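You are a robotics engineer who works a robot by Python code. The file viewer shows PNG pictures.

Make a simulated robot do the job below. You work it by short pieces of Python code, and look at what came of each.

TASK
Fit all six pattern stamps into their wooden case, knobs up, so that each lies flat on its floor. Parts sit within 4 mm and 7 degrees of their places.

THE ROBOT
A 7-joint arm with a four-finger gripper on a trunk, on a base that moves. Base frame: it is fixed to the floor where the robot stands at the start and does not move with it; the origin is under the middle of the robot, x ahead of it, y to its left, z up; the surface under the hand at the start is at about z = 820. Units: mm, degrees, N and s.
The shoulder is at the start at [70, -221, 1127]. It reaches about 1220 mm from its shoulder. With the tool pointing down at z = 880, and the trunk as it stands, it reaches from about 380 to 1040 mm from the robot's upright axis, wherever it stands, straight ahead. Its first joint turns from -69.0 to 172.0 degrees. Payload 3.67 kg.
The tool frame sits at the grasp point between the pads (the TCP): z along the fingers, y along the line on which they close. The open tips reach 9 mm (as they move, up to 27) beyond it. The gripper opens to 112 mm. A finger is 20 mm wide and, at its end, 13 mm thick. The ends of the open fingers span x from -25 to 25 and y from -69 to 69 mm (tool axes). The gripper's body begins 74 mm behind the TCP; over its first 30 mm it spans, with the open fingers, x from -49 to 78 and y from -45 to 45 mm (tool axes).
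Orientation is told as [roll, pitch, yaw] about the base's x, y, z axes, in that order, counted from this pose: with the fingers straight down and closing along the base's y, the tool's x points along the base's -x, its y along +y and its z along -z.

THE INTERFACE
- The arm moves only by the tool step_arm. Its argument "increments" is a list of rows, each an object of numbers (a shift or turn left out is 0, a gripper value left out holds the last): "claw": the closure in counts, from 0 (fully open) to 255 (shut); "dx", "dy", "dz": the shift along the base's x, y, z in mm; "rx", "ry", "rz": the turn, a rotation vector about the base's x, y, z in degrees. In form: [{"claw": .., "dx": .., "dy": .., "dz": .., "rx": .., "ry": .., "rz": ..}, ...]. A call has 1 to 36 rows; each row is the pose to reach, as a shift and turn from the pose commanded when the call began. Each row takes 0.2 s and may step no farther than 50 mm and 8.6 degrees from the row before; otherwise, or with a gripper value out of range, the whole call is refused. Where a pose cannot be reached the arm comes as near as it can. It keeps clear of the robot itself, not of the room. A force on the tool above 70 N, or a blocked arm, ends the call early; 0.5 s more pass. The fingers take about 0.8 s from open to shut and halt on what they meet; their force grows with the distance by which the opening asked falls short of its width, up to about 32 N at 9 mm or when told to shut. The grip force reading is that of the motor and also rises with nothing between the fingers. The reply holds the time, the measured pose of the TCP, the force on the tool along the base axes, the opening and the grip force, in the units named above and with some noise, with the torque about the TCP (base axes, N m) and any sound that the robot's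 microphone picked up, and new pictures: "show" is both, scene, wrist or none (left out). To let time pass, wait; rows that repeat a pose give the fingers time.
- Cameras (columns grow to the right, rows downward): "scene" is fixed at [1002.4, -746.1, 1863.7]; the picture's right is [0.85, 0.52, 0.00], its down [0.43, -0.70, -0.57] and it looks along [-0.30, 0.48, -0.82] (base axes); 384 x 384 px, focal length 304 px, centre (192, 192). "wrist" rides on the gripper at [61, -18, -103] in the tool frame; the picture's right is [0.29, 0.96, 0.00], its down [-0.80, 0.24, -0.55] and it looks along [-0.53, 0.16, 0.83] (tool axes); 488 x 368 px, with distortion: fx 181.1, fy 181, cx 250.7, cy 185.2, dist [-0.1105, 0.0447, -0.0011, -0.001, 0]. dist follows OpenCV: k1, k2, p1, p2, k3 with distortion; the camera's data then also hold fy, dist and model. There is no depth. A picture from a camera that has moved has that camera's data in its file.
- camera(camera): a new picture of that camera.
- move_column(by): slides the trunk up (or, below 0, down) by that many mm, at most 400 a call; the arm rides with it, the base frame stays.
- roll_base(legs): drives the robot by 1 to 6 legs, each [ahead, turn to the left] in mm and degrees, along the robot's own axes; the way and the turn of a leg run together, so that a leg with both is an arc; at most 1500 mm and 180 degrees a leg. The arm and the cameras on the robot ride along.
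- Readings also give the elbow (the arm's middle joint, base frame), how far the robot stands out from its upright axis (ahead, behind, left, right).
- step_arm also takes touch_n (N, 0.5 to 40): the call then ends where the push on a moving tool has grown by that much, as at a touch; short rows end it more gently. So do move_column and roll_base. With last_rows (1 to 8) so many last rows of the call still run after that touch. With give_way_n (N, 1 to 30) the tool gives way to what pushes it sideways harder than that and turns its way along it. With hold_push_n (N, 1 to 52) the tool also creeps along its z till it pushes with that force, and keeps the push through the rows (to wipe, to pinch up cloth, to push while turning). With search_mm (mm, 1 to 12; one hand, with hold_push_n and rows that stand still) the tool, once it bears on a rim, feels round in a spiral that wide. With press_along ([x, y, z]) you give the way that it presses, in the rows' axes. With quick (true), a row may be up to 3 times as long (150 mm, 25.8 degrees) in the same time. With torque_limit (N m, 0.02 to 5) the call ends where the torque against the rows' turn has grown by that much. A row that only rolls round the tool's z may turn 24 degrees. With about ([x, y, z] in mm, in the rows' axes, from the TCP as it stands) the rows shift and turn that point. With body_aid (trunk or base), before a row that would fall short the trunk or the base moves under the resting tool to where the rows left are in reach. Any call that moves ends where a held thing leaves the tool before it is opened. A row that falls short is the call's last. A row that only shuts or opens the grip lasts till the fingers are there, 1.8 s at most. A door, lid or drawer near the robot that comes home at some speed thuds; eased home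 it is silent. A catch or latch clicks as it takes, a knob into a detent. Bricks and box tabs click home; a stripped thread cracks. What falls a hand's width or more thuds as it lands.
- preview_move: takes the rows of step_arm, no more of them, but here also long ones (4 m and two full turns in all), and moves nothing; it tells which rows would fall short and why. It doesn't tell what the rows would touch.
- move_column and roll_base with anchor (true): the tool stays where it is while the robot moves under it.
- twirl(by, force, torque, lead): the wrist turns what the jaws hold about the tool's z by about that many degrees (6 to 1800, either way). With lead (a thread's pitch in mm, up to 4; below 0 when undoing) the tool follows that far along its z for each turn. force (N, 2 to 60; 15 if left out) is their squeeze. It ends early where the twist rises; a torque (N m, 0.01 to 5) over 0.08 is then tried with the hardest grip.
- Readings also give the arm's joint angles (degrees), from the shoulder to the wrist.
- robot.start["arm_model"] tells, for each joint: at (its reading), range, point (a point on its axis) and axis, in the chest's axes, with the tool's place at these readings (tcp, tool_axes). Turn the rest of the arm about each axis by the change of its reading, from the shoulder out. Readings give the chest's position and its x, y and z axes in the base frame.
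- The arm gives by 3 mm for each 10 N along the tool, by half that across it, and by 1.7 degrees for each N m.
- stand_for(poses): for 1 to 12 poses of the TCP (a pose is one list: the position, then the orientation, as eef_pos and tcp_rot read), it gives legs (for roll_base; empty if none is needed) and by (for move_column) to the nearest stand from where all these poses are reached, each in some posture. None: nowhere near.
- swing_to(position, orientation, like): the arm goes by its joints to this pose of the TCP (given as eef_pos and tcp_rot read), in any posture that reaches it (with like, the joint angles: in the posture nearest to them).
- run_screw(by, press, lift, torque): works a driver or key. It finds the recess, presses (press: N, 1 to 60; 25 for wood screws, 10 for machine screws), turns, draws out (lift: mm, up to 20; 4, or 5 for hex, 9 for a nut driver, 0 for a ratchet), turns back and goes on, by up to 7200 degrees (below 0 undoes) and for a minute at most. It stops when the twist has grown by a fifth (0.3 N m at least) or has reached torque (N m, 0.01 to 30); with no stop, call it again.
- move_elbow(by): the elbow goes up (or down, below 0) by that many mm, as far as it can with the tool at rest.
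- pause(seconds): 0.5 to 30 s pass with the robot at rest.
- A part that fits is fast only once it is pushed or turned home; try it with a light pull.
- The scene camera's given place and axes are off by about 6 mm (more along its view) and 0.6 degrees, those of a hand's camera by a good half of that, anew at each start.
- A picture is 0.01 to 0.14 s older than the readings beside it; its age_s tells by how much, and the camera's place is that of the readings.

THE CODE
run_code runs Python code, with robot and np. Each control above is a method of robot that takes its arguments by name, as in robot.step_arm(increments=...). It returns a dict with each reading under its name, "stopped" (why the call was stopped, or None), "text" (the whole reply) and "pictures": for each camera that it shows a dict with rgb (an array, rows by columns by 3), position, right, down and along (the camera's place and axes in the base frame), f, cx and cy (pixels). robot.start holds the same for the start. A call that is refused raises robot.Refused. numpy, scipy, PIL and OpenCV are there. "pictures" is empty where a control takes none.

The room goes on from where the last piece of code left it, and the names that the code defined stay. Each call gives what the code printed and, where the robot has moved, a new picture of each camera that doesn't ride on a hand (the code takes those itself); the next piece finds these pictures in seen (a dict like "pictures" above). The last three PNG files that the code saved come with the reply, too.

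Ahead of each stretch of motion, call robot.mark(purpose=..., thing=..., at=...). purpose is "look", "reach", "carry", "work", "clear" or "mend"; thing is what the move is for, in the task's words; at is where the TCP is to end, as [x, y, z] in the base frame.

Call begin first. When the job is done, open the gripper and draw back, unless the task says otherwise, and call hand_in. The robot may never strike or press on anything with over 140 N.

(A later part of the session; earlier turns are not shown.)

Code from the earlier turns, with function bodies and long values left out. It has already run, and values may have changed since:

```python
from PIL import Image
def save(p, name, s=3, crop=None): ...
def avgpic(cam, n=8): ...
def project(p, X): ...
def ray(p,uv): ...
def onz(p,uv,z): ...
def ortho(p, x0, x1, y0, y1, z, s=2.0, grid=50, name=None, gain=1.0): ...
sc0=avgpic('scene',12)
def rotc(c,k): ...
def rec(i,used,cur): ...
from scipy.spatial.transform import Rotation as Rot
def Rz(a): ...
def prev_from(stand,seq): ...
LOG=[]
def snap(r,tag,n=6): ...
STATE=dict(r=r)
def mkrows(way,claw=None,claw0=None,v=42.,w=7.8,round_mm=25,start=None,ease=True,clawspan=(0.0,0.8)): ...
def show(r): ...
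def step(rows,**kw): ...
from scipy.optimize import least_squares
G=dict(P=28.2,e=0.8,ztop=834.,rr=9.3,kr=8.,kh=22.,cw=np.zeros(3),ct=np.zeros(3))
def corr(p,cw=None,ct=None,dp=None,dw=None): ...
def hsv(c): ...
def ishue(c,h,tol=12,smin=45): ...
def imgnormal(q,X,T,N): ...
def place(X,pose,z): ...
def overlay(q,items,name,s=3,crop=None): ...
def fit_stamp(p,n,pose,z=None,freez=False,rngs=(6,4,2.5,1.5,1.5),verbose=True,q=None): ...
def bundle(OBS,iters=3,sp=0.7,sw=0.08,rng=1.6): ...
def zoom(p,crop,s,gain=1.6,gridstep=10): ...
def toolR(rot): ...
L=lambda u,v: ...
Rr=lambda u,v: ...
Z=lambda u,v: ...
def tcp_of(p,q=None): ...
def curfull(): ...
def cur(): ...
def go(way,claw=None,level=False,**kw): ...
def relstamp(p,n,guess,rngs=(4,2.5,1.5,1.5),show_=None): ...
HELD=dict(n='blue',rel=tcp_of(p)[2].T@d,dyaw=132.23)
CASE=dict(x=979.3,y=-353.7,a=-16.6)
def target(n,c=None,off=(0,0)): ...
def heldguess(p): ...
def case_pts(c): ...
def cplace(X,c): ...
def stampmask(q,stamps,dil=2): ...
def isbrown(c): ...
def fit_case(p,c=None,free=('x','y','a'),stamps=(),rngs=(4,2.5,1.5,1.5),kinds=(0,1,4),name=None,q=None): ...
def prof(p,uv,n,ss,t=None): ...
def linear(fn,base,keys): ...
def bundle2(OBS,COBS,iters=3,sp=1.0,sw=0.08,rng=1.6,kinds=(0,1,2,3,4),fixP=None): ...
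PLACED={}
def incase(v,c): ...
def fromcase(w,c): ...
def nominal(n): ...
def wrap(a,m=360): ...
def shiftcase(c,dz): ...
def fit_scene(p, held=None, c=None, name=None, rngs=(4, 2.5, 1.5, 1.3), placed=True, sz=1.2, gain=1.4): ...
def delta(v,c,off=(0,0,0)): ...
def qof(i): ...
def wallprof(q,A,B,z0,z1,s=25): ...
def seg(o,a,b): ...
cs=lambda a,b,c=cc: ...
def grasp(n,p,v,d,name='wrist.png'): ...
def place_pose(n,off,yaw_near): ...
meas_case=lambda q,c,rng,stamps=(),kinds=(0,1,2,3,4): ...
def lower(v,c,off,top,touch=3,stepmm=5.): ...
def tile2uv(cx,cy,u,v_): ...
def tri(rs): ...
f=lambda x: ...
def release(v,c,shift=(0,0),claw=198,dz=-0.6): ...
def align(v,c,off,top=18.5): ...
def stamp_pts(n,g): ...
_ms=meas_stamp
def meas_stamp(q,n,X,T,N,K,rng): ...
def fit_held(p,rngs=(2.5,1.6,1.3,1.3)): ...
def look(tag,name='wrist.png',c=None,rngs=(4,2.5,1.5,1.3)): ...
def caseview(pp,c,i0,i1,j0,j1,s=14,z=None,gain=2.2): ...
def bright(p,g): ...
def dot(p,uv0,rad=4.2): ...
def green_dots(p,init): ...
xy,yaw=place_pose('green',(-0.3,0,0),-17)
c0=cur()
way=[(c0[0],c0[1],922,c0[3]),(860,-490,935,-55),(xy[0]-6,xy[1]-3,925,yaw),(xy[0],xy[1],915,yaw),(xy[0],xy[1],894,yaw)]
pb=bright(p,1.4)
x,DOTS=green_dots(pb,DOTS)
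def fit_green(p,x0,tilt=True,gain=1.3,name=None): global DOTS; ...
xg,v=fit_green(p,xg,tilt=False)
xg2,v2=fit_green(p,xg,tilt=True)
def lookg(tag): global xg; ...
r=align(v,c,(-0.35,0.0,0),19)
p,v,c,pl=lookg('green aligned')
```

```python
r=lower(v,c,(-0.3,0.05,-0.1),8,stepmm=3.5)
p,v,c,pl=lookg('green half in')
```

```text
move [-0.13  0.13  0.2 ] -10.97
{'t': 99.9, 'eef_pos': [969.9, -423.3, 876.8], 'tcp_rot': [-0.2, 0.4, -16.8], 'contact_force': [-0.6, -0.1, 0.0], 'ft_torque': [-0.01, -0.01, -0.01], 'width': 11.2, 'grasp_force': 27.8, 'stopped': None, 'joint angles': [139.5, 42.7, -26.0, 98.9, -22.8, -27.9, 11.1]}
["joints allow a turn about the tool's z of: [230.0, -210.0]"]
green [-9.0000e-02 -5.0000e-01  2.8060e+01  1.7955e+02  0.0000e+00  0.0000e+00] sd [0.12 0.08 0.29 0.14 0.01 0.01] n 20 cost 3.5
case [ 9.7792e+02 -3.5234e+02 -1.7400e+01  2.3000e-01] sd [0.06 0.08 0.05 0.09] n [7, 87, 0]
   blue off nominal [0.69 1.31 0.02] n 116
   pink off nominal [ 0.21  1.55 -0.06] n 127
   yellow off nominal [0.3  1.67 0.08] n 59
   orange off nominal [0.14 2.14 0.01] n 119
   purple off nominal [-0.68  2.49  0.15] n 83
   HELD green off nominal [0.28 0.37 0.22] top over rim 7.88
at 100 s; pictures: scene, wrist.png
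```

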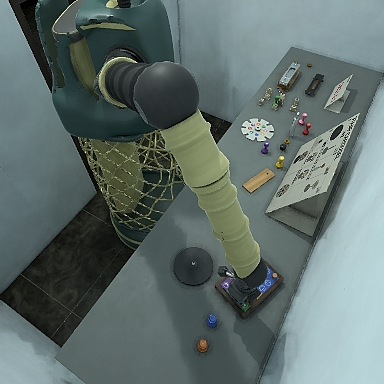

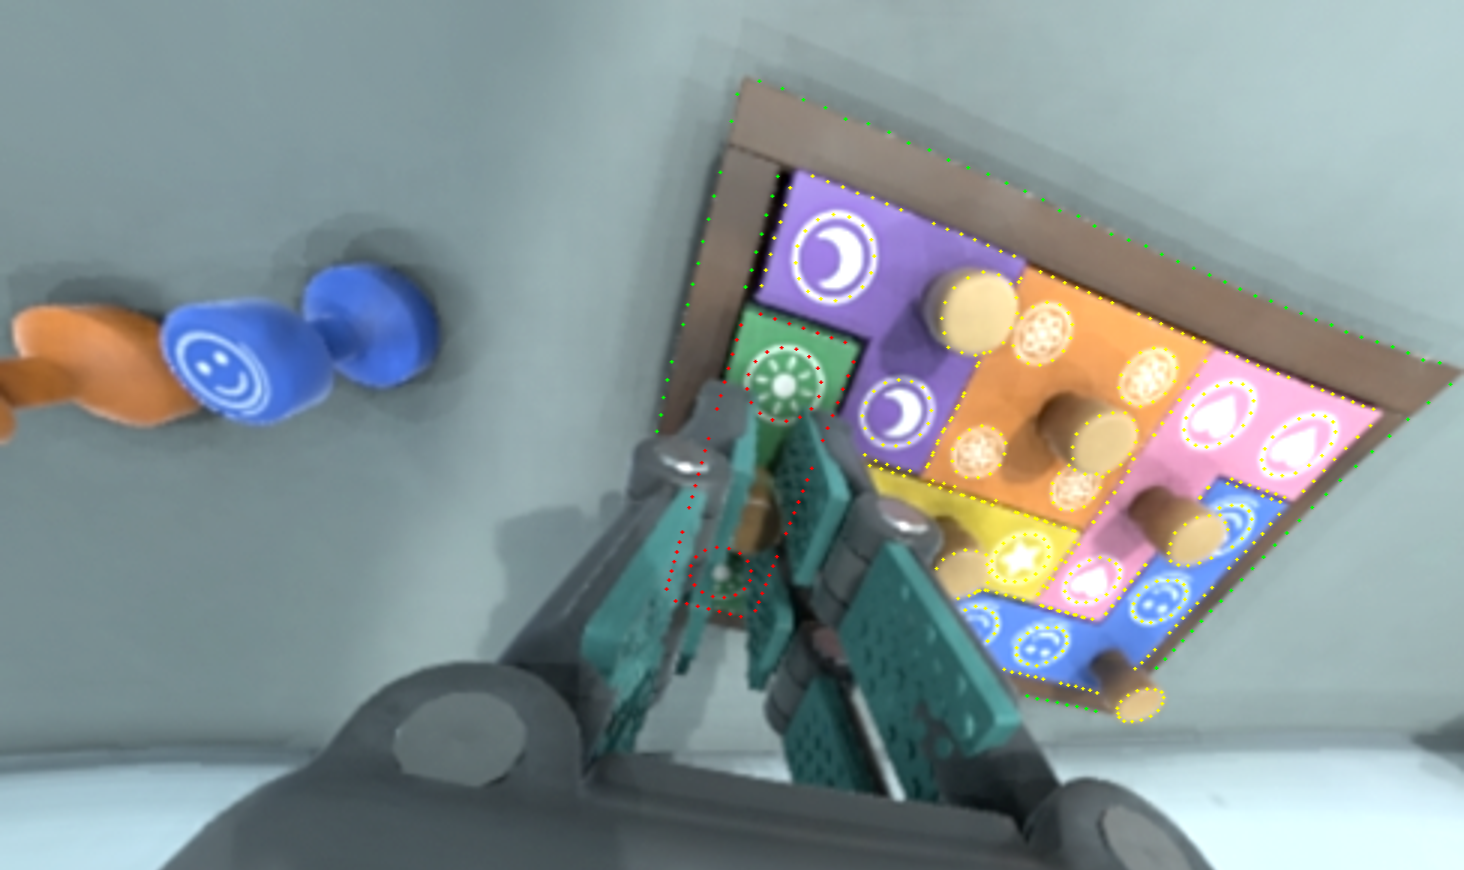

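```python
r=lower(v,c,(-0.2,0.05,0.1),1.2,stepmm=2.)
p,v,c,pl=lookg('green down')
```

```text
move [-0.55 -0.17 -0.12] -6.68
{'t': 101.4, 'eef_pos': [968.2, -422.6, 873.9], 'tcp_rot': [0.0, 0.3, -16.8], 'contact_force': [-0.2, -1.7, -0.8], 'ft_torque': [-0.07, 0.02, -0.07], 'width': 11.2, 'grasp_force': 27.6, 'stopped': "stopped in row 5: the force on the tool changed by as much as was asked; the commanded pose now lies on the row's line, as far along as the tool got", 'joint angles': [139.0, 42.8, -25.9, 98.8, -22.7, -27.6, 11.1]}
["joints allow a turn about the tool's z of: [230.0, -210.0]", "stopped in row 5: the force on the tool changed by as much as was asked; the commanded pose now lies on the row's line, as far along as the tool got"]
green [-9.0000e-02 -5.0000e-01  2.8030e+01  1.7955e+02  0.0000e+00  0.0000e+00] sd [0.12 0.08 0.28 0.14 0.01 0.01] n 21 cost 4.0
case [ 978.69 -352.58  -17.33    1.36] sd [0.06 0.08 0.06 0.09] n [7, 86, 0]
   blue off nominal [0.71 1.41 0.14] n 117
   pink off nominal [ 0.15  1.45 -0.11] n 127
   yellow off nominal [0.2  1.57 0.16] n 57
   orange off nominal [ 0.    2.11 -0.08] n 116
   purple off nominal [-0.9   2.47  0.19] n 87
   HELD green off nominal [-0.76  0.38  0.12] top over rim 3.9
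at 101 s; pictures: scene, wrist.png
```

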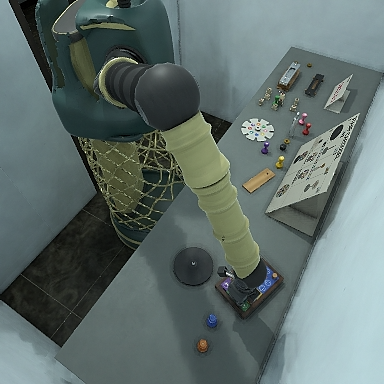

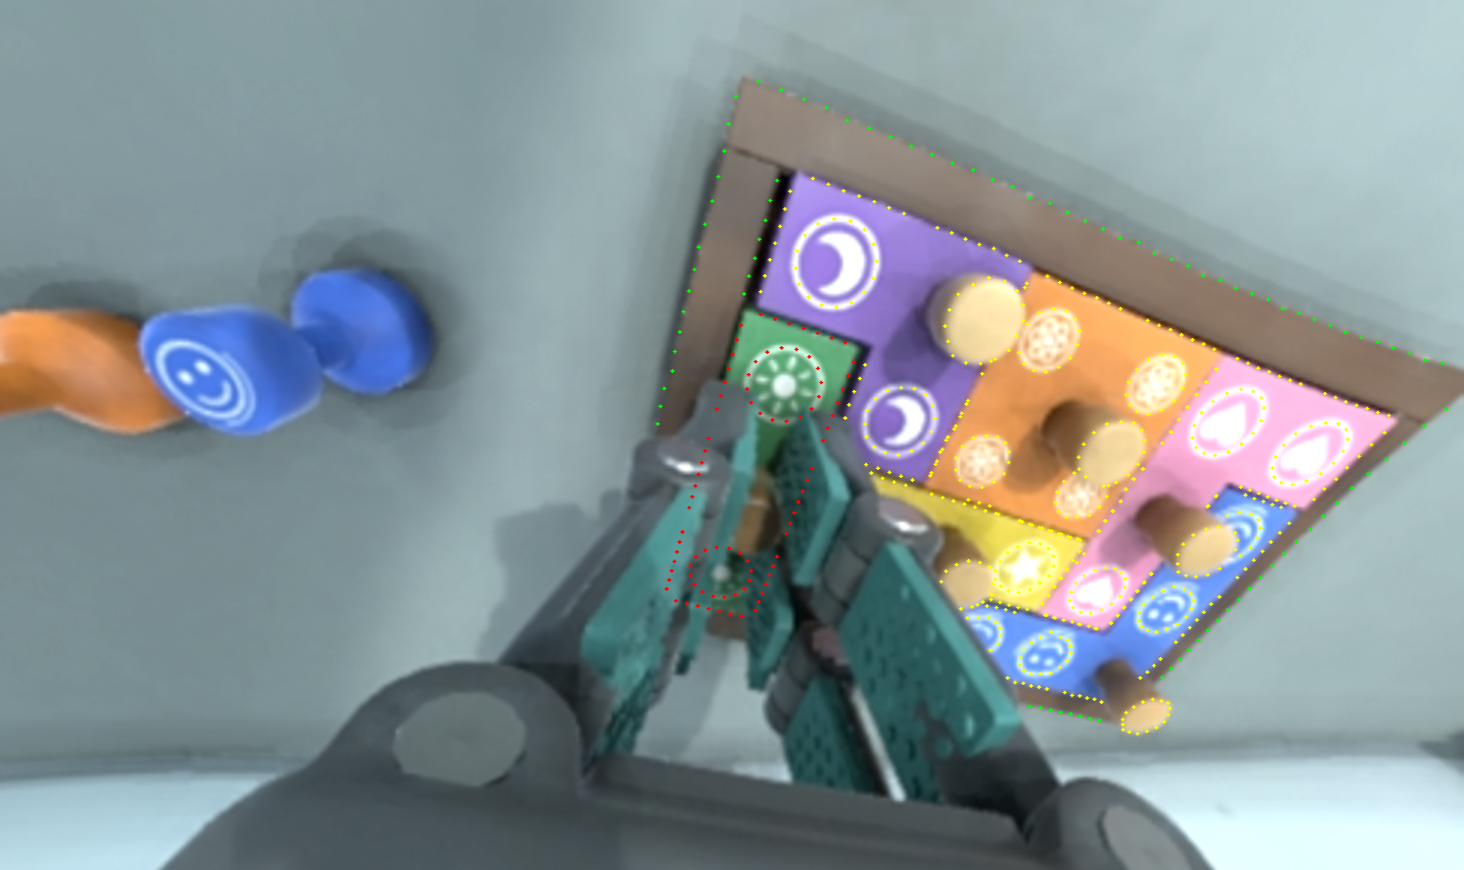

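```python
p,c,pl=release(v,c,(0,-0.1),dz=-0.5); PLACED.update(pl)
c0=cur(); robot.mark(purpose='clear',thing='pattern stamps in their case',at=[935,-345,1000])
r=go([(c0[0],c0[1],925,c0[3]),(935,-345,1000,c0[3])],claw=0,clawspan=(0.35,1.0),round_mm=15)
p=snap(r,'final',14)
c,pl=fit_scene(p,rngs=(5,3,2,1.5,1.3))
Image.fromarray(zoom(p,(150,80,360,250),6,gain=1.25)).save('wrist.png')
```

```text
{'t': 102.5, 'eef_pos': [968.6, -422.7, 874.0], 'tcp_rot': [0.1, 0.0, -16.8], 'contact_force': [0.5, 1.0, 3.7], 'ft_torque': [0.08, -0.07, 0.0], 'width': 25.8, 'grasp_force': 0.4, 'stopped': None, 'joint angles': [139.2, 43.0, -25.9, 98.8, -22.7, -27.5, 10.9]}
['mean force: [-0.02, -0.06, 2.03]', "joints allow a turn about the tool's z of: [230.0, -210.0]"]
case [ 9.7801e+02 -3.5232e+02 -1.7290e+01 -8.0000e-02] sd [0.06 0.09 0.06 0.09] n [7, 83, 0]
   blue off nominal [0.69 1.29 0.01] n 106
   pink off nominal [ 0.17  1.49 -0.12] n 126
   yellow off nominal [0.18 1.19 0.33] n 49
   orange off nominal [ 0.01  2.1  -0.11] n 116
   purple off nominal [-0.99  2.48  0.11] n 83
   green off nominal [ 0.18  0.14 -0.27] n 57
{'t': 105.0, 'eef_pos': [934.6, -345.5, 1000.3], 'tcp_rot': [0.1, 0.0, -16.8], 'contact_force': [-0.3, -1.2, -0.3], 'ft_torque': [0.01, 0.02, -0.01], 'width': 111.8, 'grasp_force': 0.1, 'stopped': None, 'joint angles': [152.2, 31.9, -29.0, 110.7, -20.6, -30.9, 15.6]}
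["joints allow a turn about the tool's z of: [230.0, -220.0]"]
tcp_c [ 935.34 -344.99 1000.48] [  0.15   0.16 -16.82] err [0.34 0.01 0.48]
case [ 9.7743e+02 -3.5249e+02 -1.7270e+01  6.0000e-01] sd [0.12 0.1  0.08 0.21] n [1, 92, 15]
   blue off nominal [0.6  0.81 0.11] n 154
   pink off nominal [ 0.28  1.12 -0.32] n 116
   yellow off nominal [0.19 1.18 0.24] n 116
   orange off nominal [ 0.26  1.93 -0.13] n 124
   purple off nominal [-0.8   2.47  0.05] n 89
   green off nominal [ 0.36  0.38 -0.38] n 93
at 105 s; pictures: scene, o1.png, wrist.png
```

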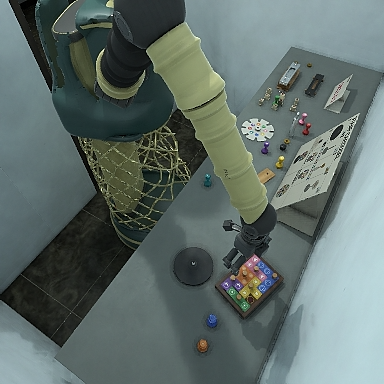

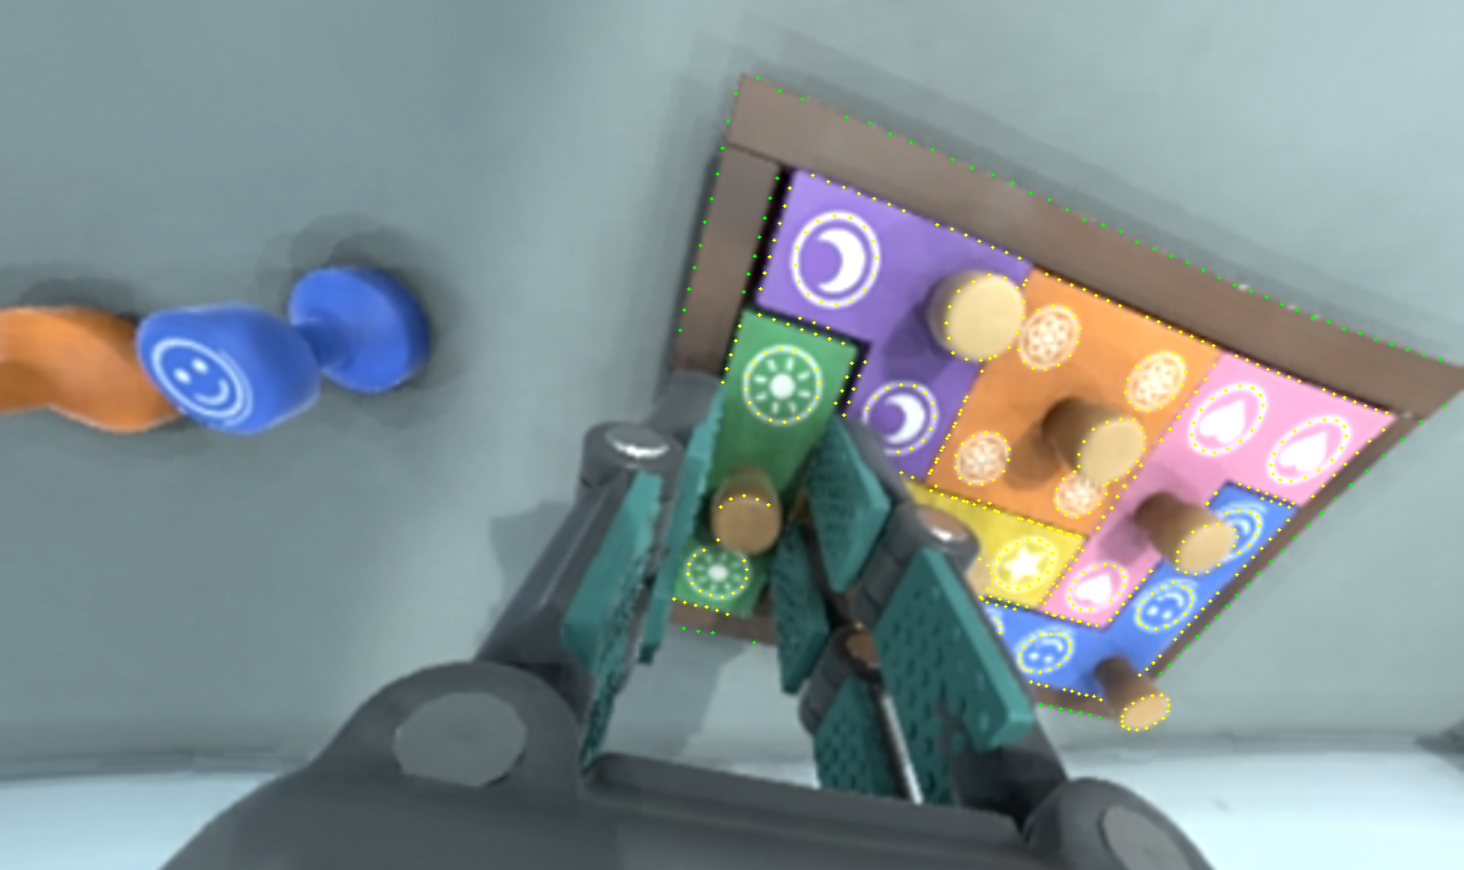

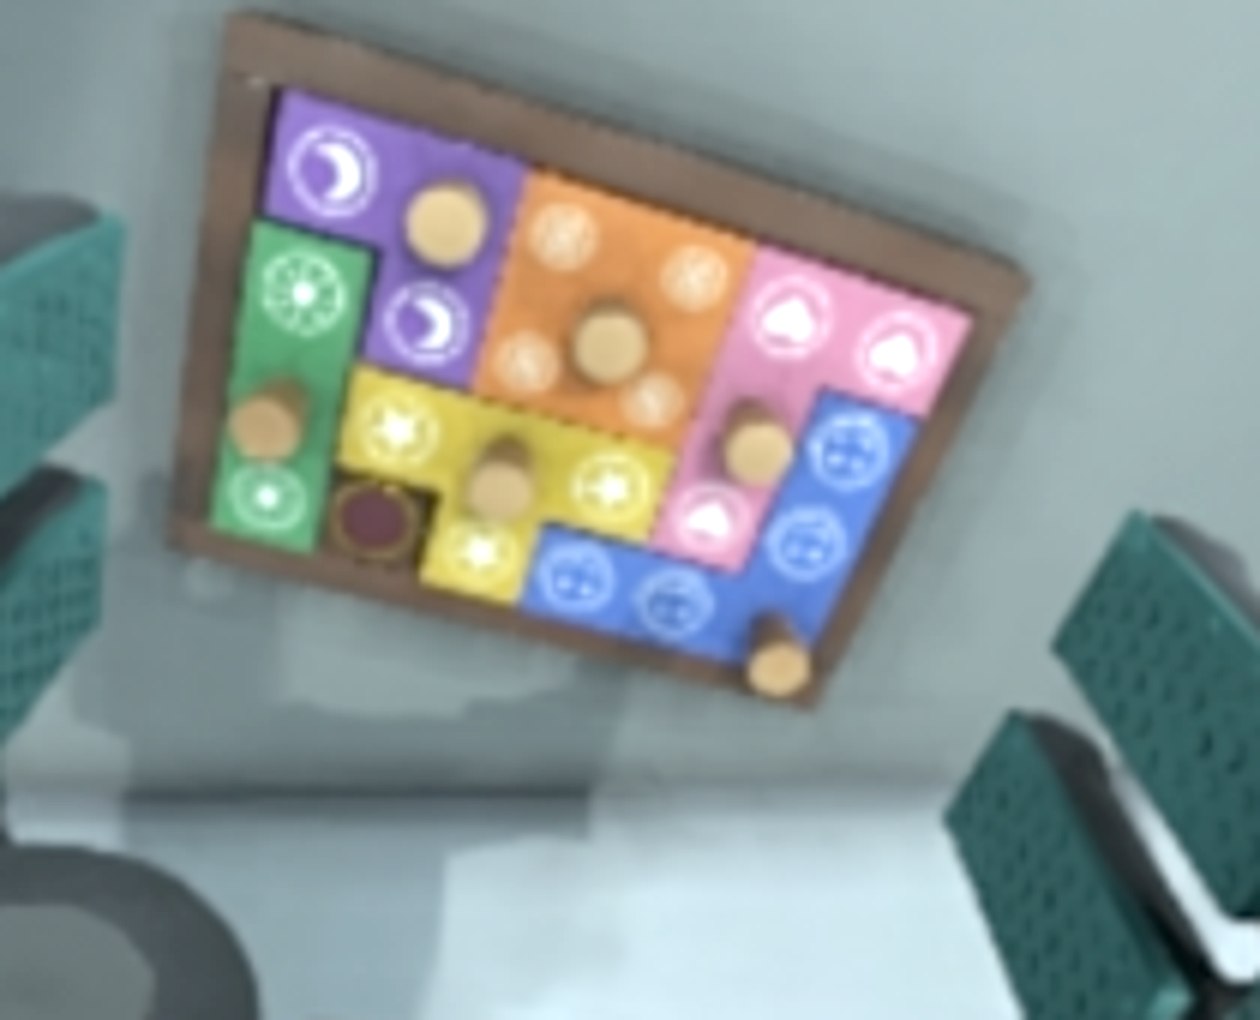

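```python
PLACED.update(pl)
for tag in ('green released','final'):
    pp=[x for x in LOG if x['tag']==tag][-1]; cc,_=fit_scene(pp,rngs=(4,2.5,1.5,1.3))
    for n in PLACED:
        w,_=fit_stamp(pp,n,fromcase(PLACED[n],cc),z=cc['zr']+2.7,freez=True,rngs=(1.5,1.3,1.3),verbose=False); print('    ',tag,n,'top over rim',round(w[3]-cc['zr'],1))
sc2=avgpic('scene',10)
a=Image.fromarray(sc0['rgb'][40:384,90:384]).resize((735,860),Image.LANCZOS); b=Image.fromarray(sc2['rgb'][40:384,90:384]).resize((735,860),Image.LANCZOS)
Image.fromarray(np.hstack([np.array(a),np.array(b)])).save('o1.png')
```

```text
case [ 9.7792e+02 -3.5233e+02 -1.7370e+01 -2.0000e-02] sd [0.06 0.09 0.06 0.1 ] n [7, 82, 0]
   blue off nominal [0.63 1.28 0.11] n 106
   pink off nominal [ 0.18  1.41 -0.13] n 126
   yellow off nominal [0.22 1.1  0.42] n 48
   orange off nominal [ 0.09  2.08 -0.11] n 115
   purple off nominal [-0.84  2.47  0.14] n 82
   green off nominal [ 0.41  0.15 -0.36] n 57
     green released blue top over rim 3.2
     green released pink top over rim 2.7
     green released yellow top over rim 0.9
     green released orange top over rim 4.3
     green released purple top over rim 2.9
     green released green top over rim 3.2
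case [ 9.7737e+02 -3.5243e+02 -1.7280e+01  7.1000e-01] sd [0.11 0.1  0.08 0.21] n [1, 92, 15]
   blue off nominal [0.58 0.66 0.09] n 154
   pink off nominal [ 0.31  0.96 -0.46] n 115
   yellow off nominal [0.22 1.16 0.21] n 116
   orange off nominal [ 0.33  1.85 -0.15] n 124
   purple off nominal [-0.74  2.45  0.02] n 89
   green off nominal [ 0.43  0.38 -0.42] n 93
     final blue top over rim 4.7
     final pink top over rim 2.1
     final yellow top over rim 0.5
     final orange top over rim 5.6
     final purple top over rim 4.2
     final green top over rim 1.6
at 105 s; pictures: o1.png
```

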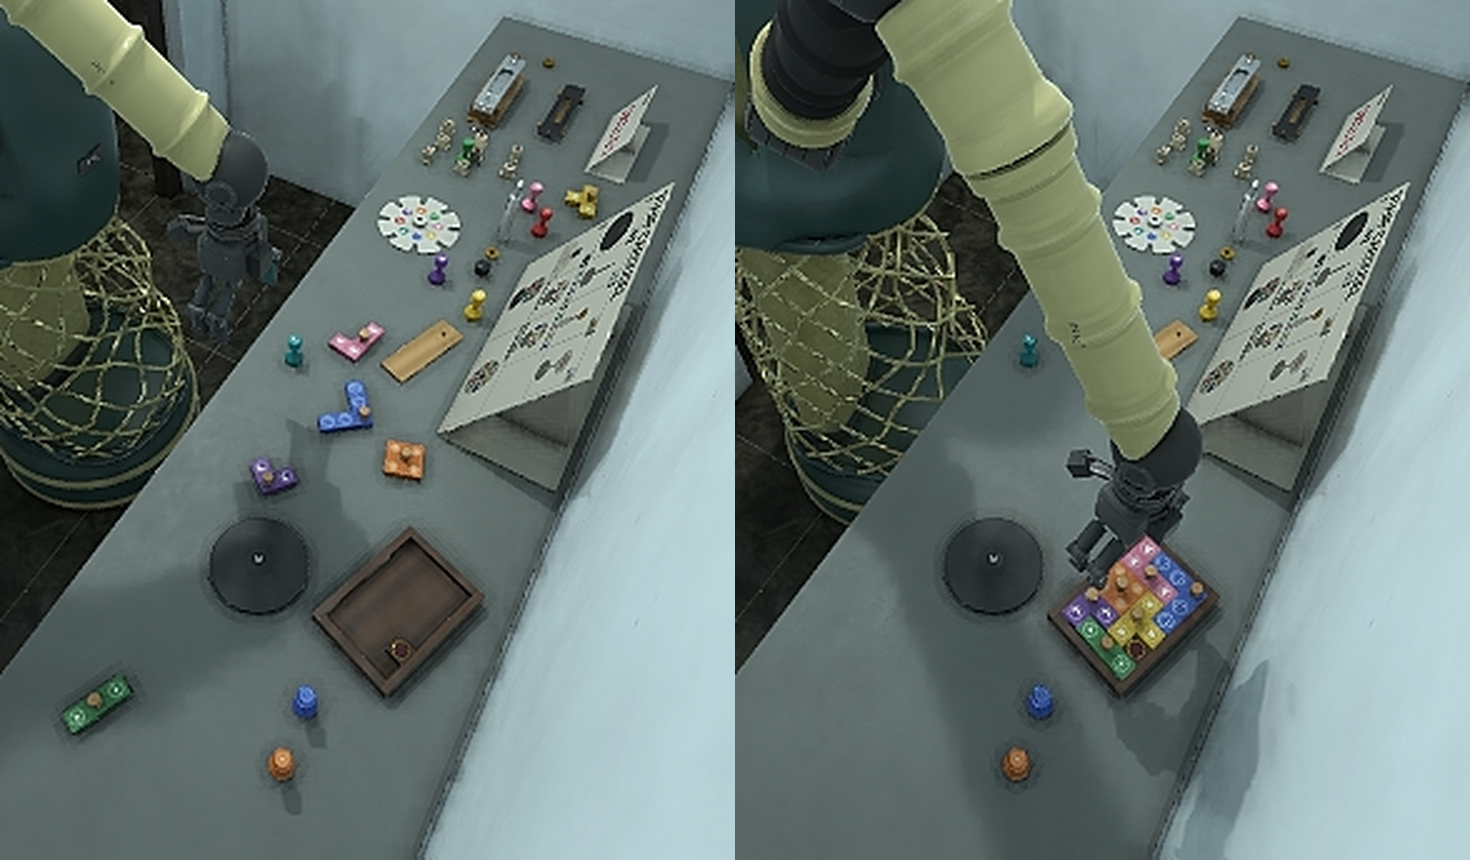

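Request:
hand_in()

```text
Handed in.
```

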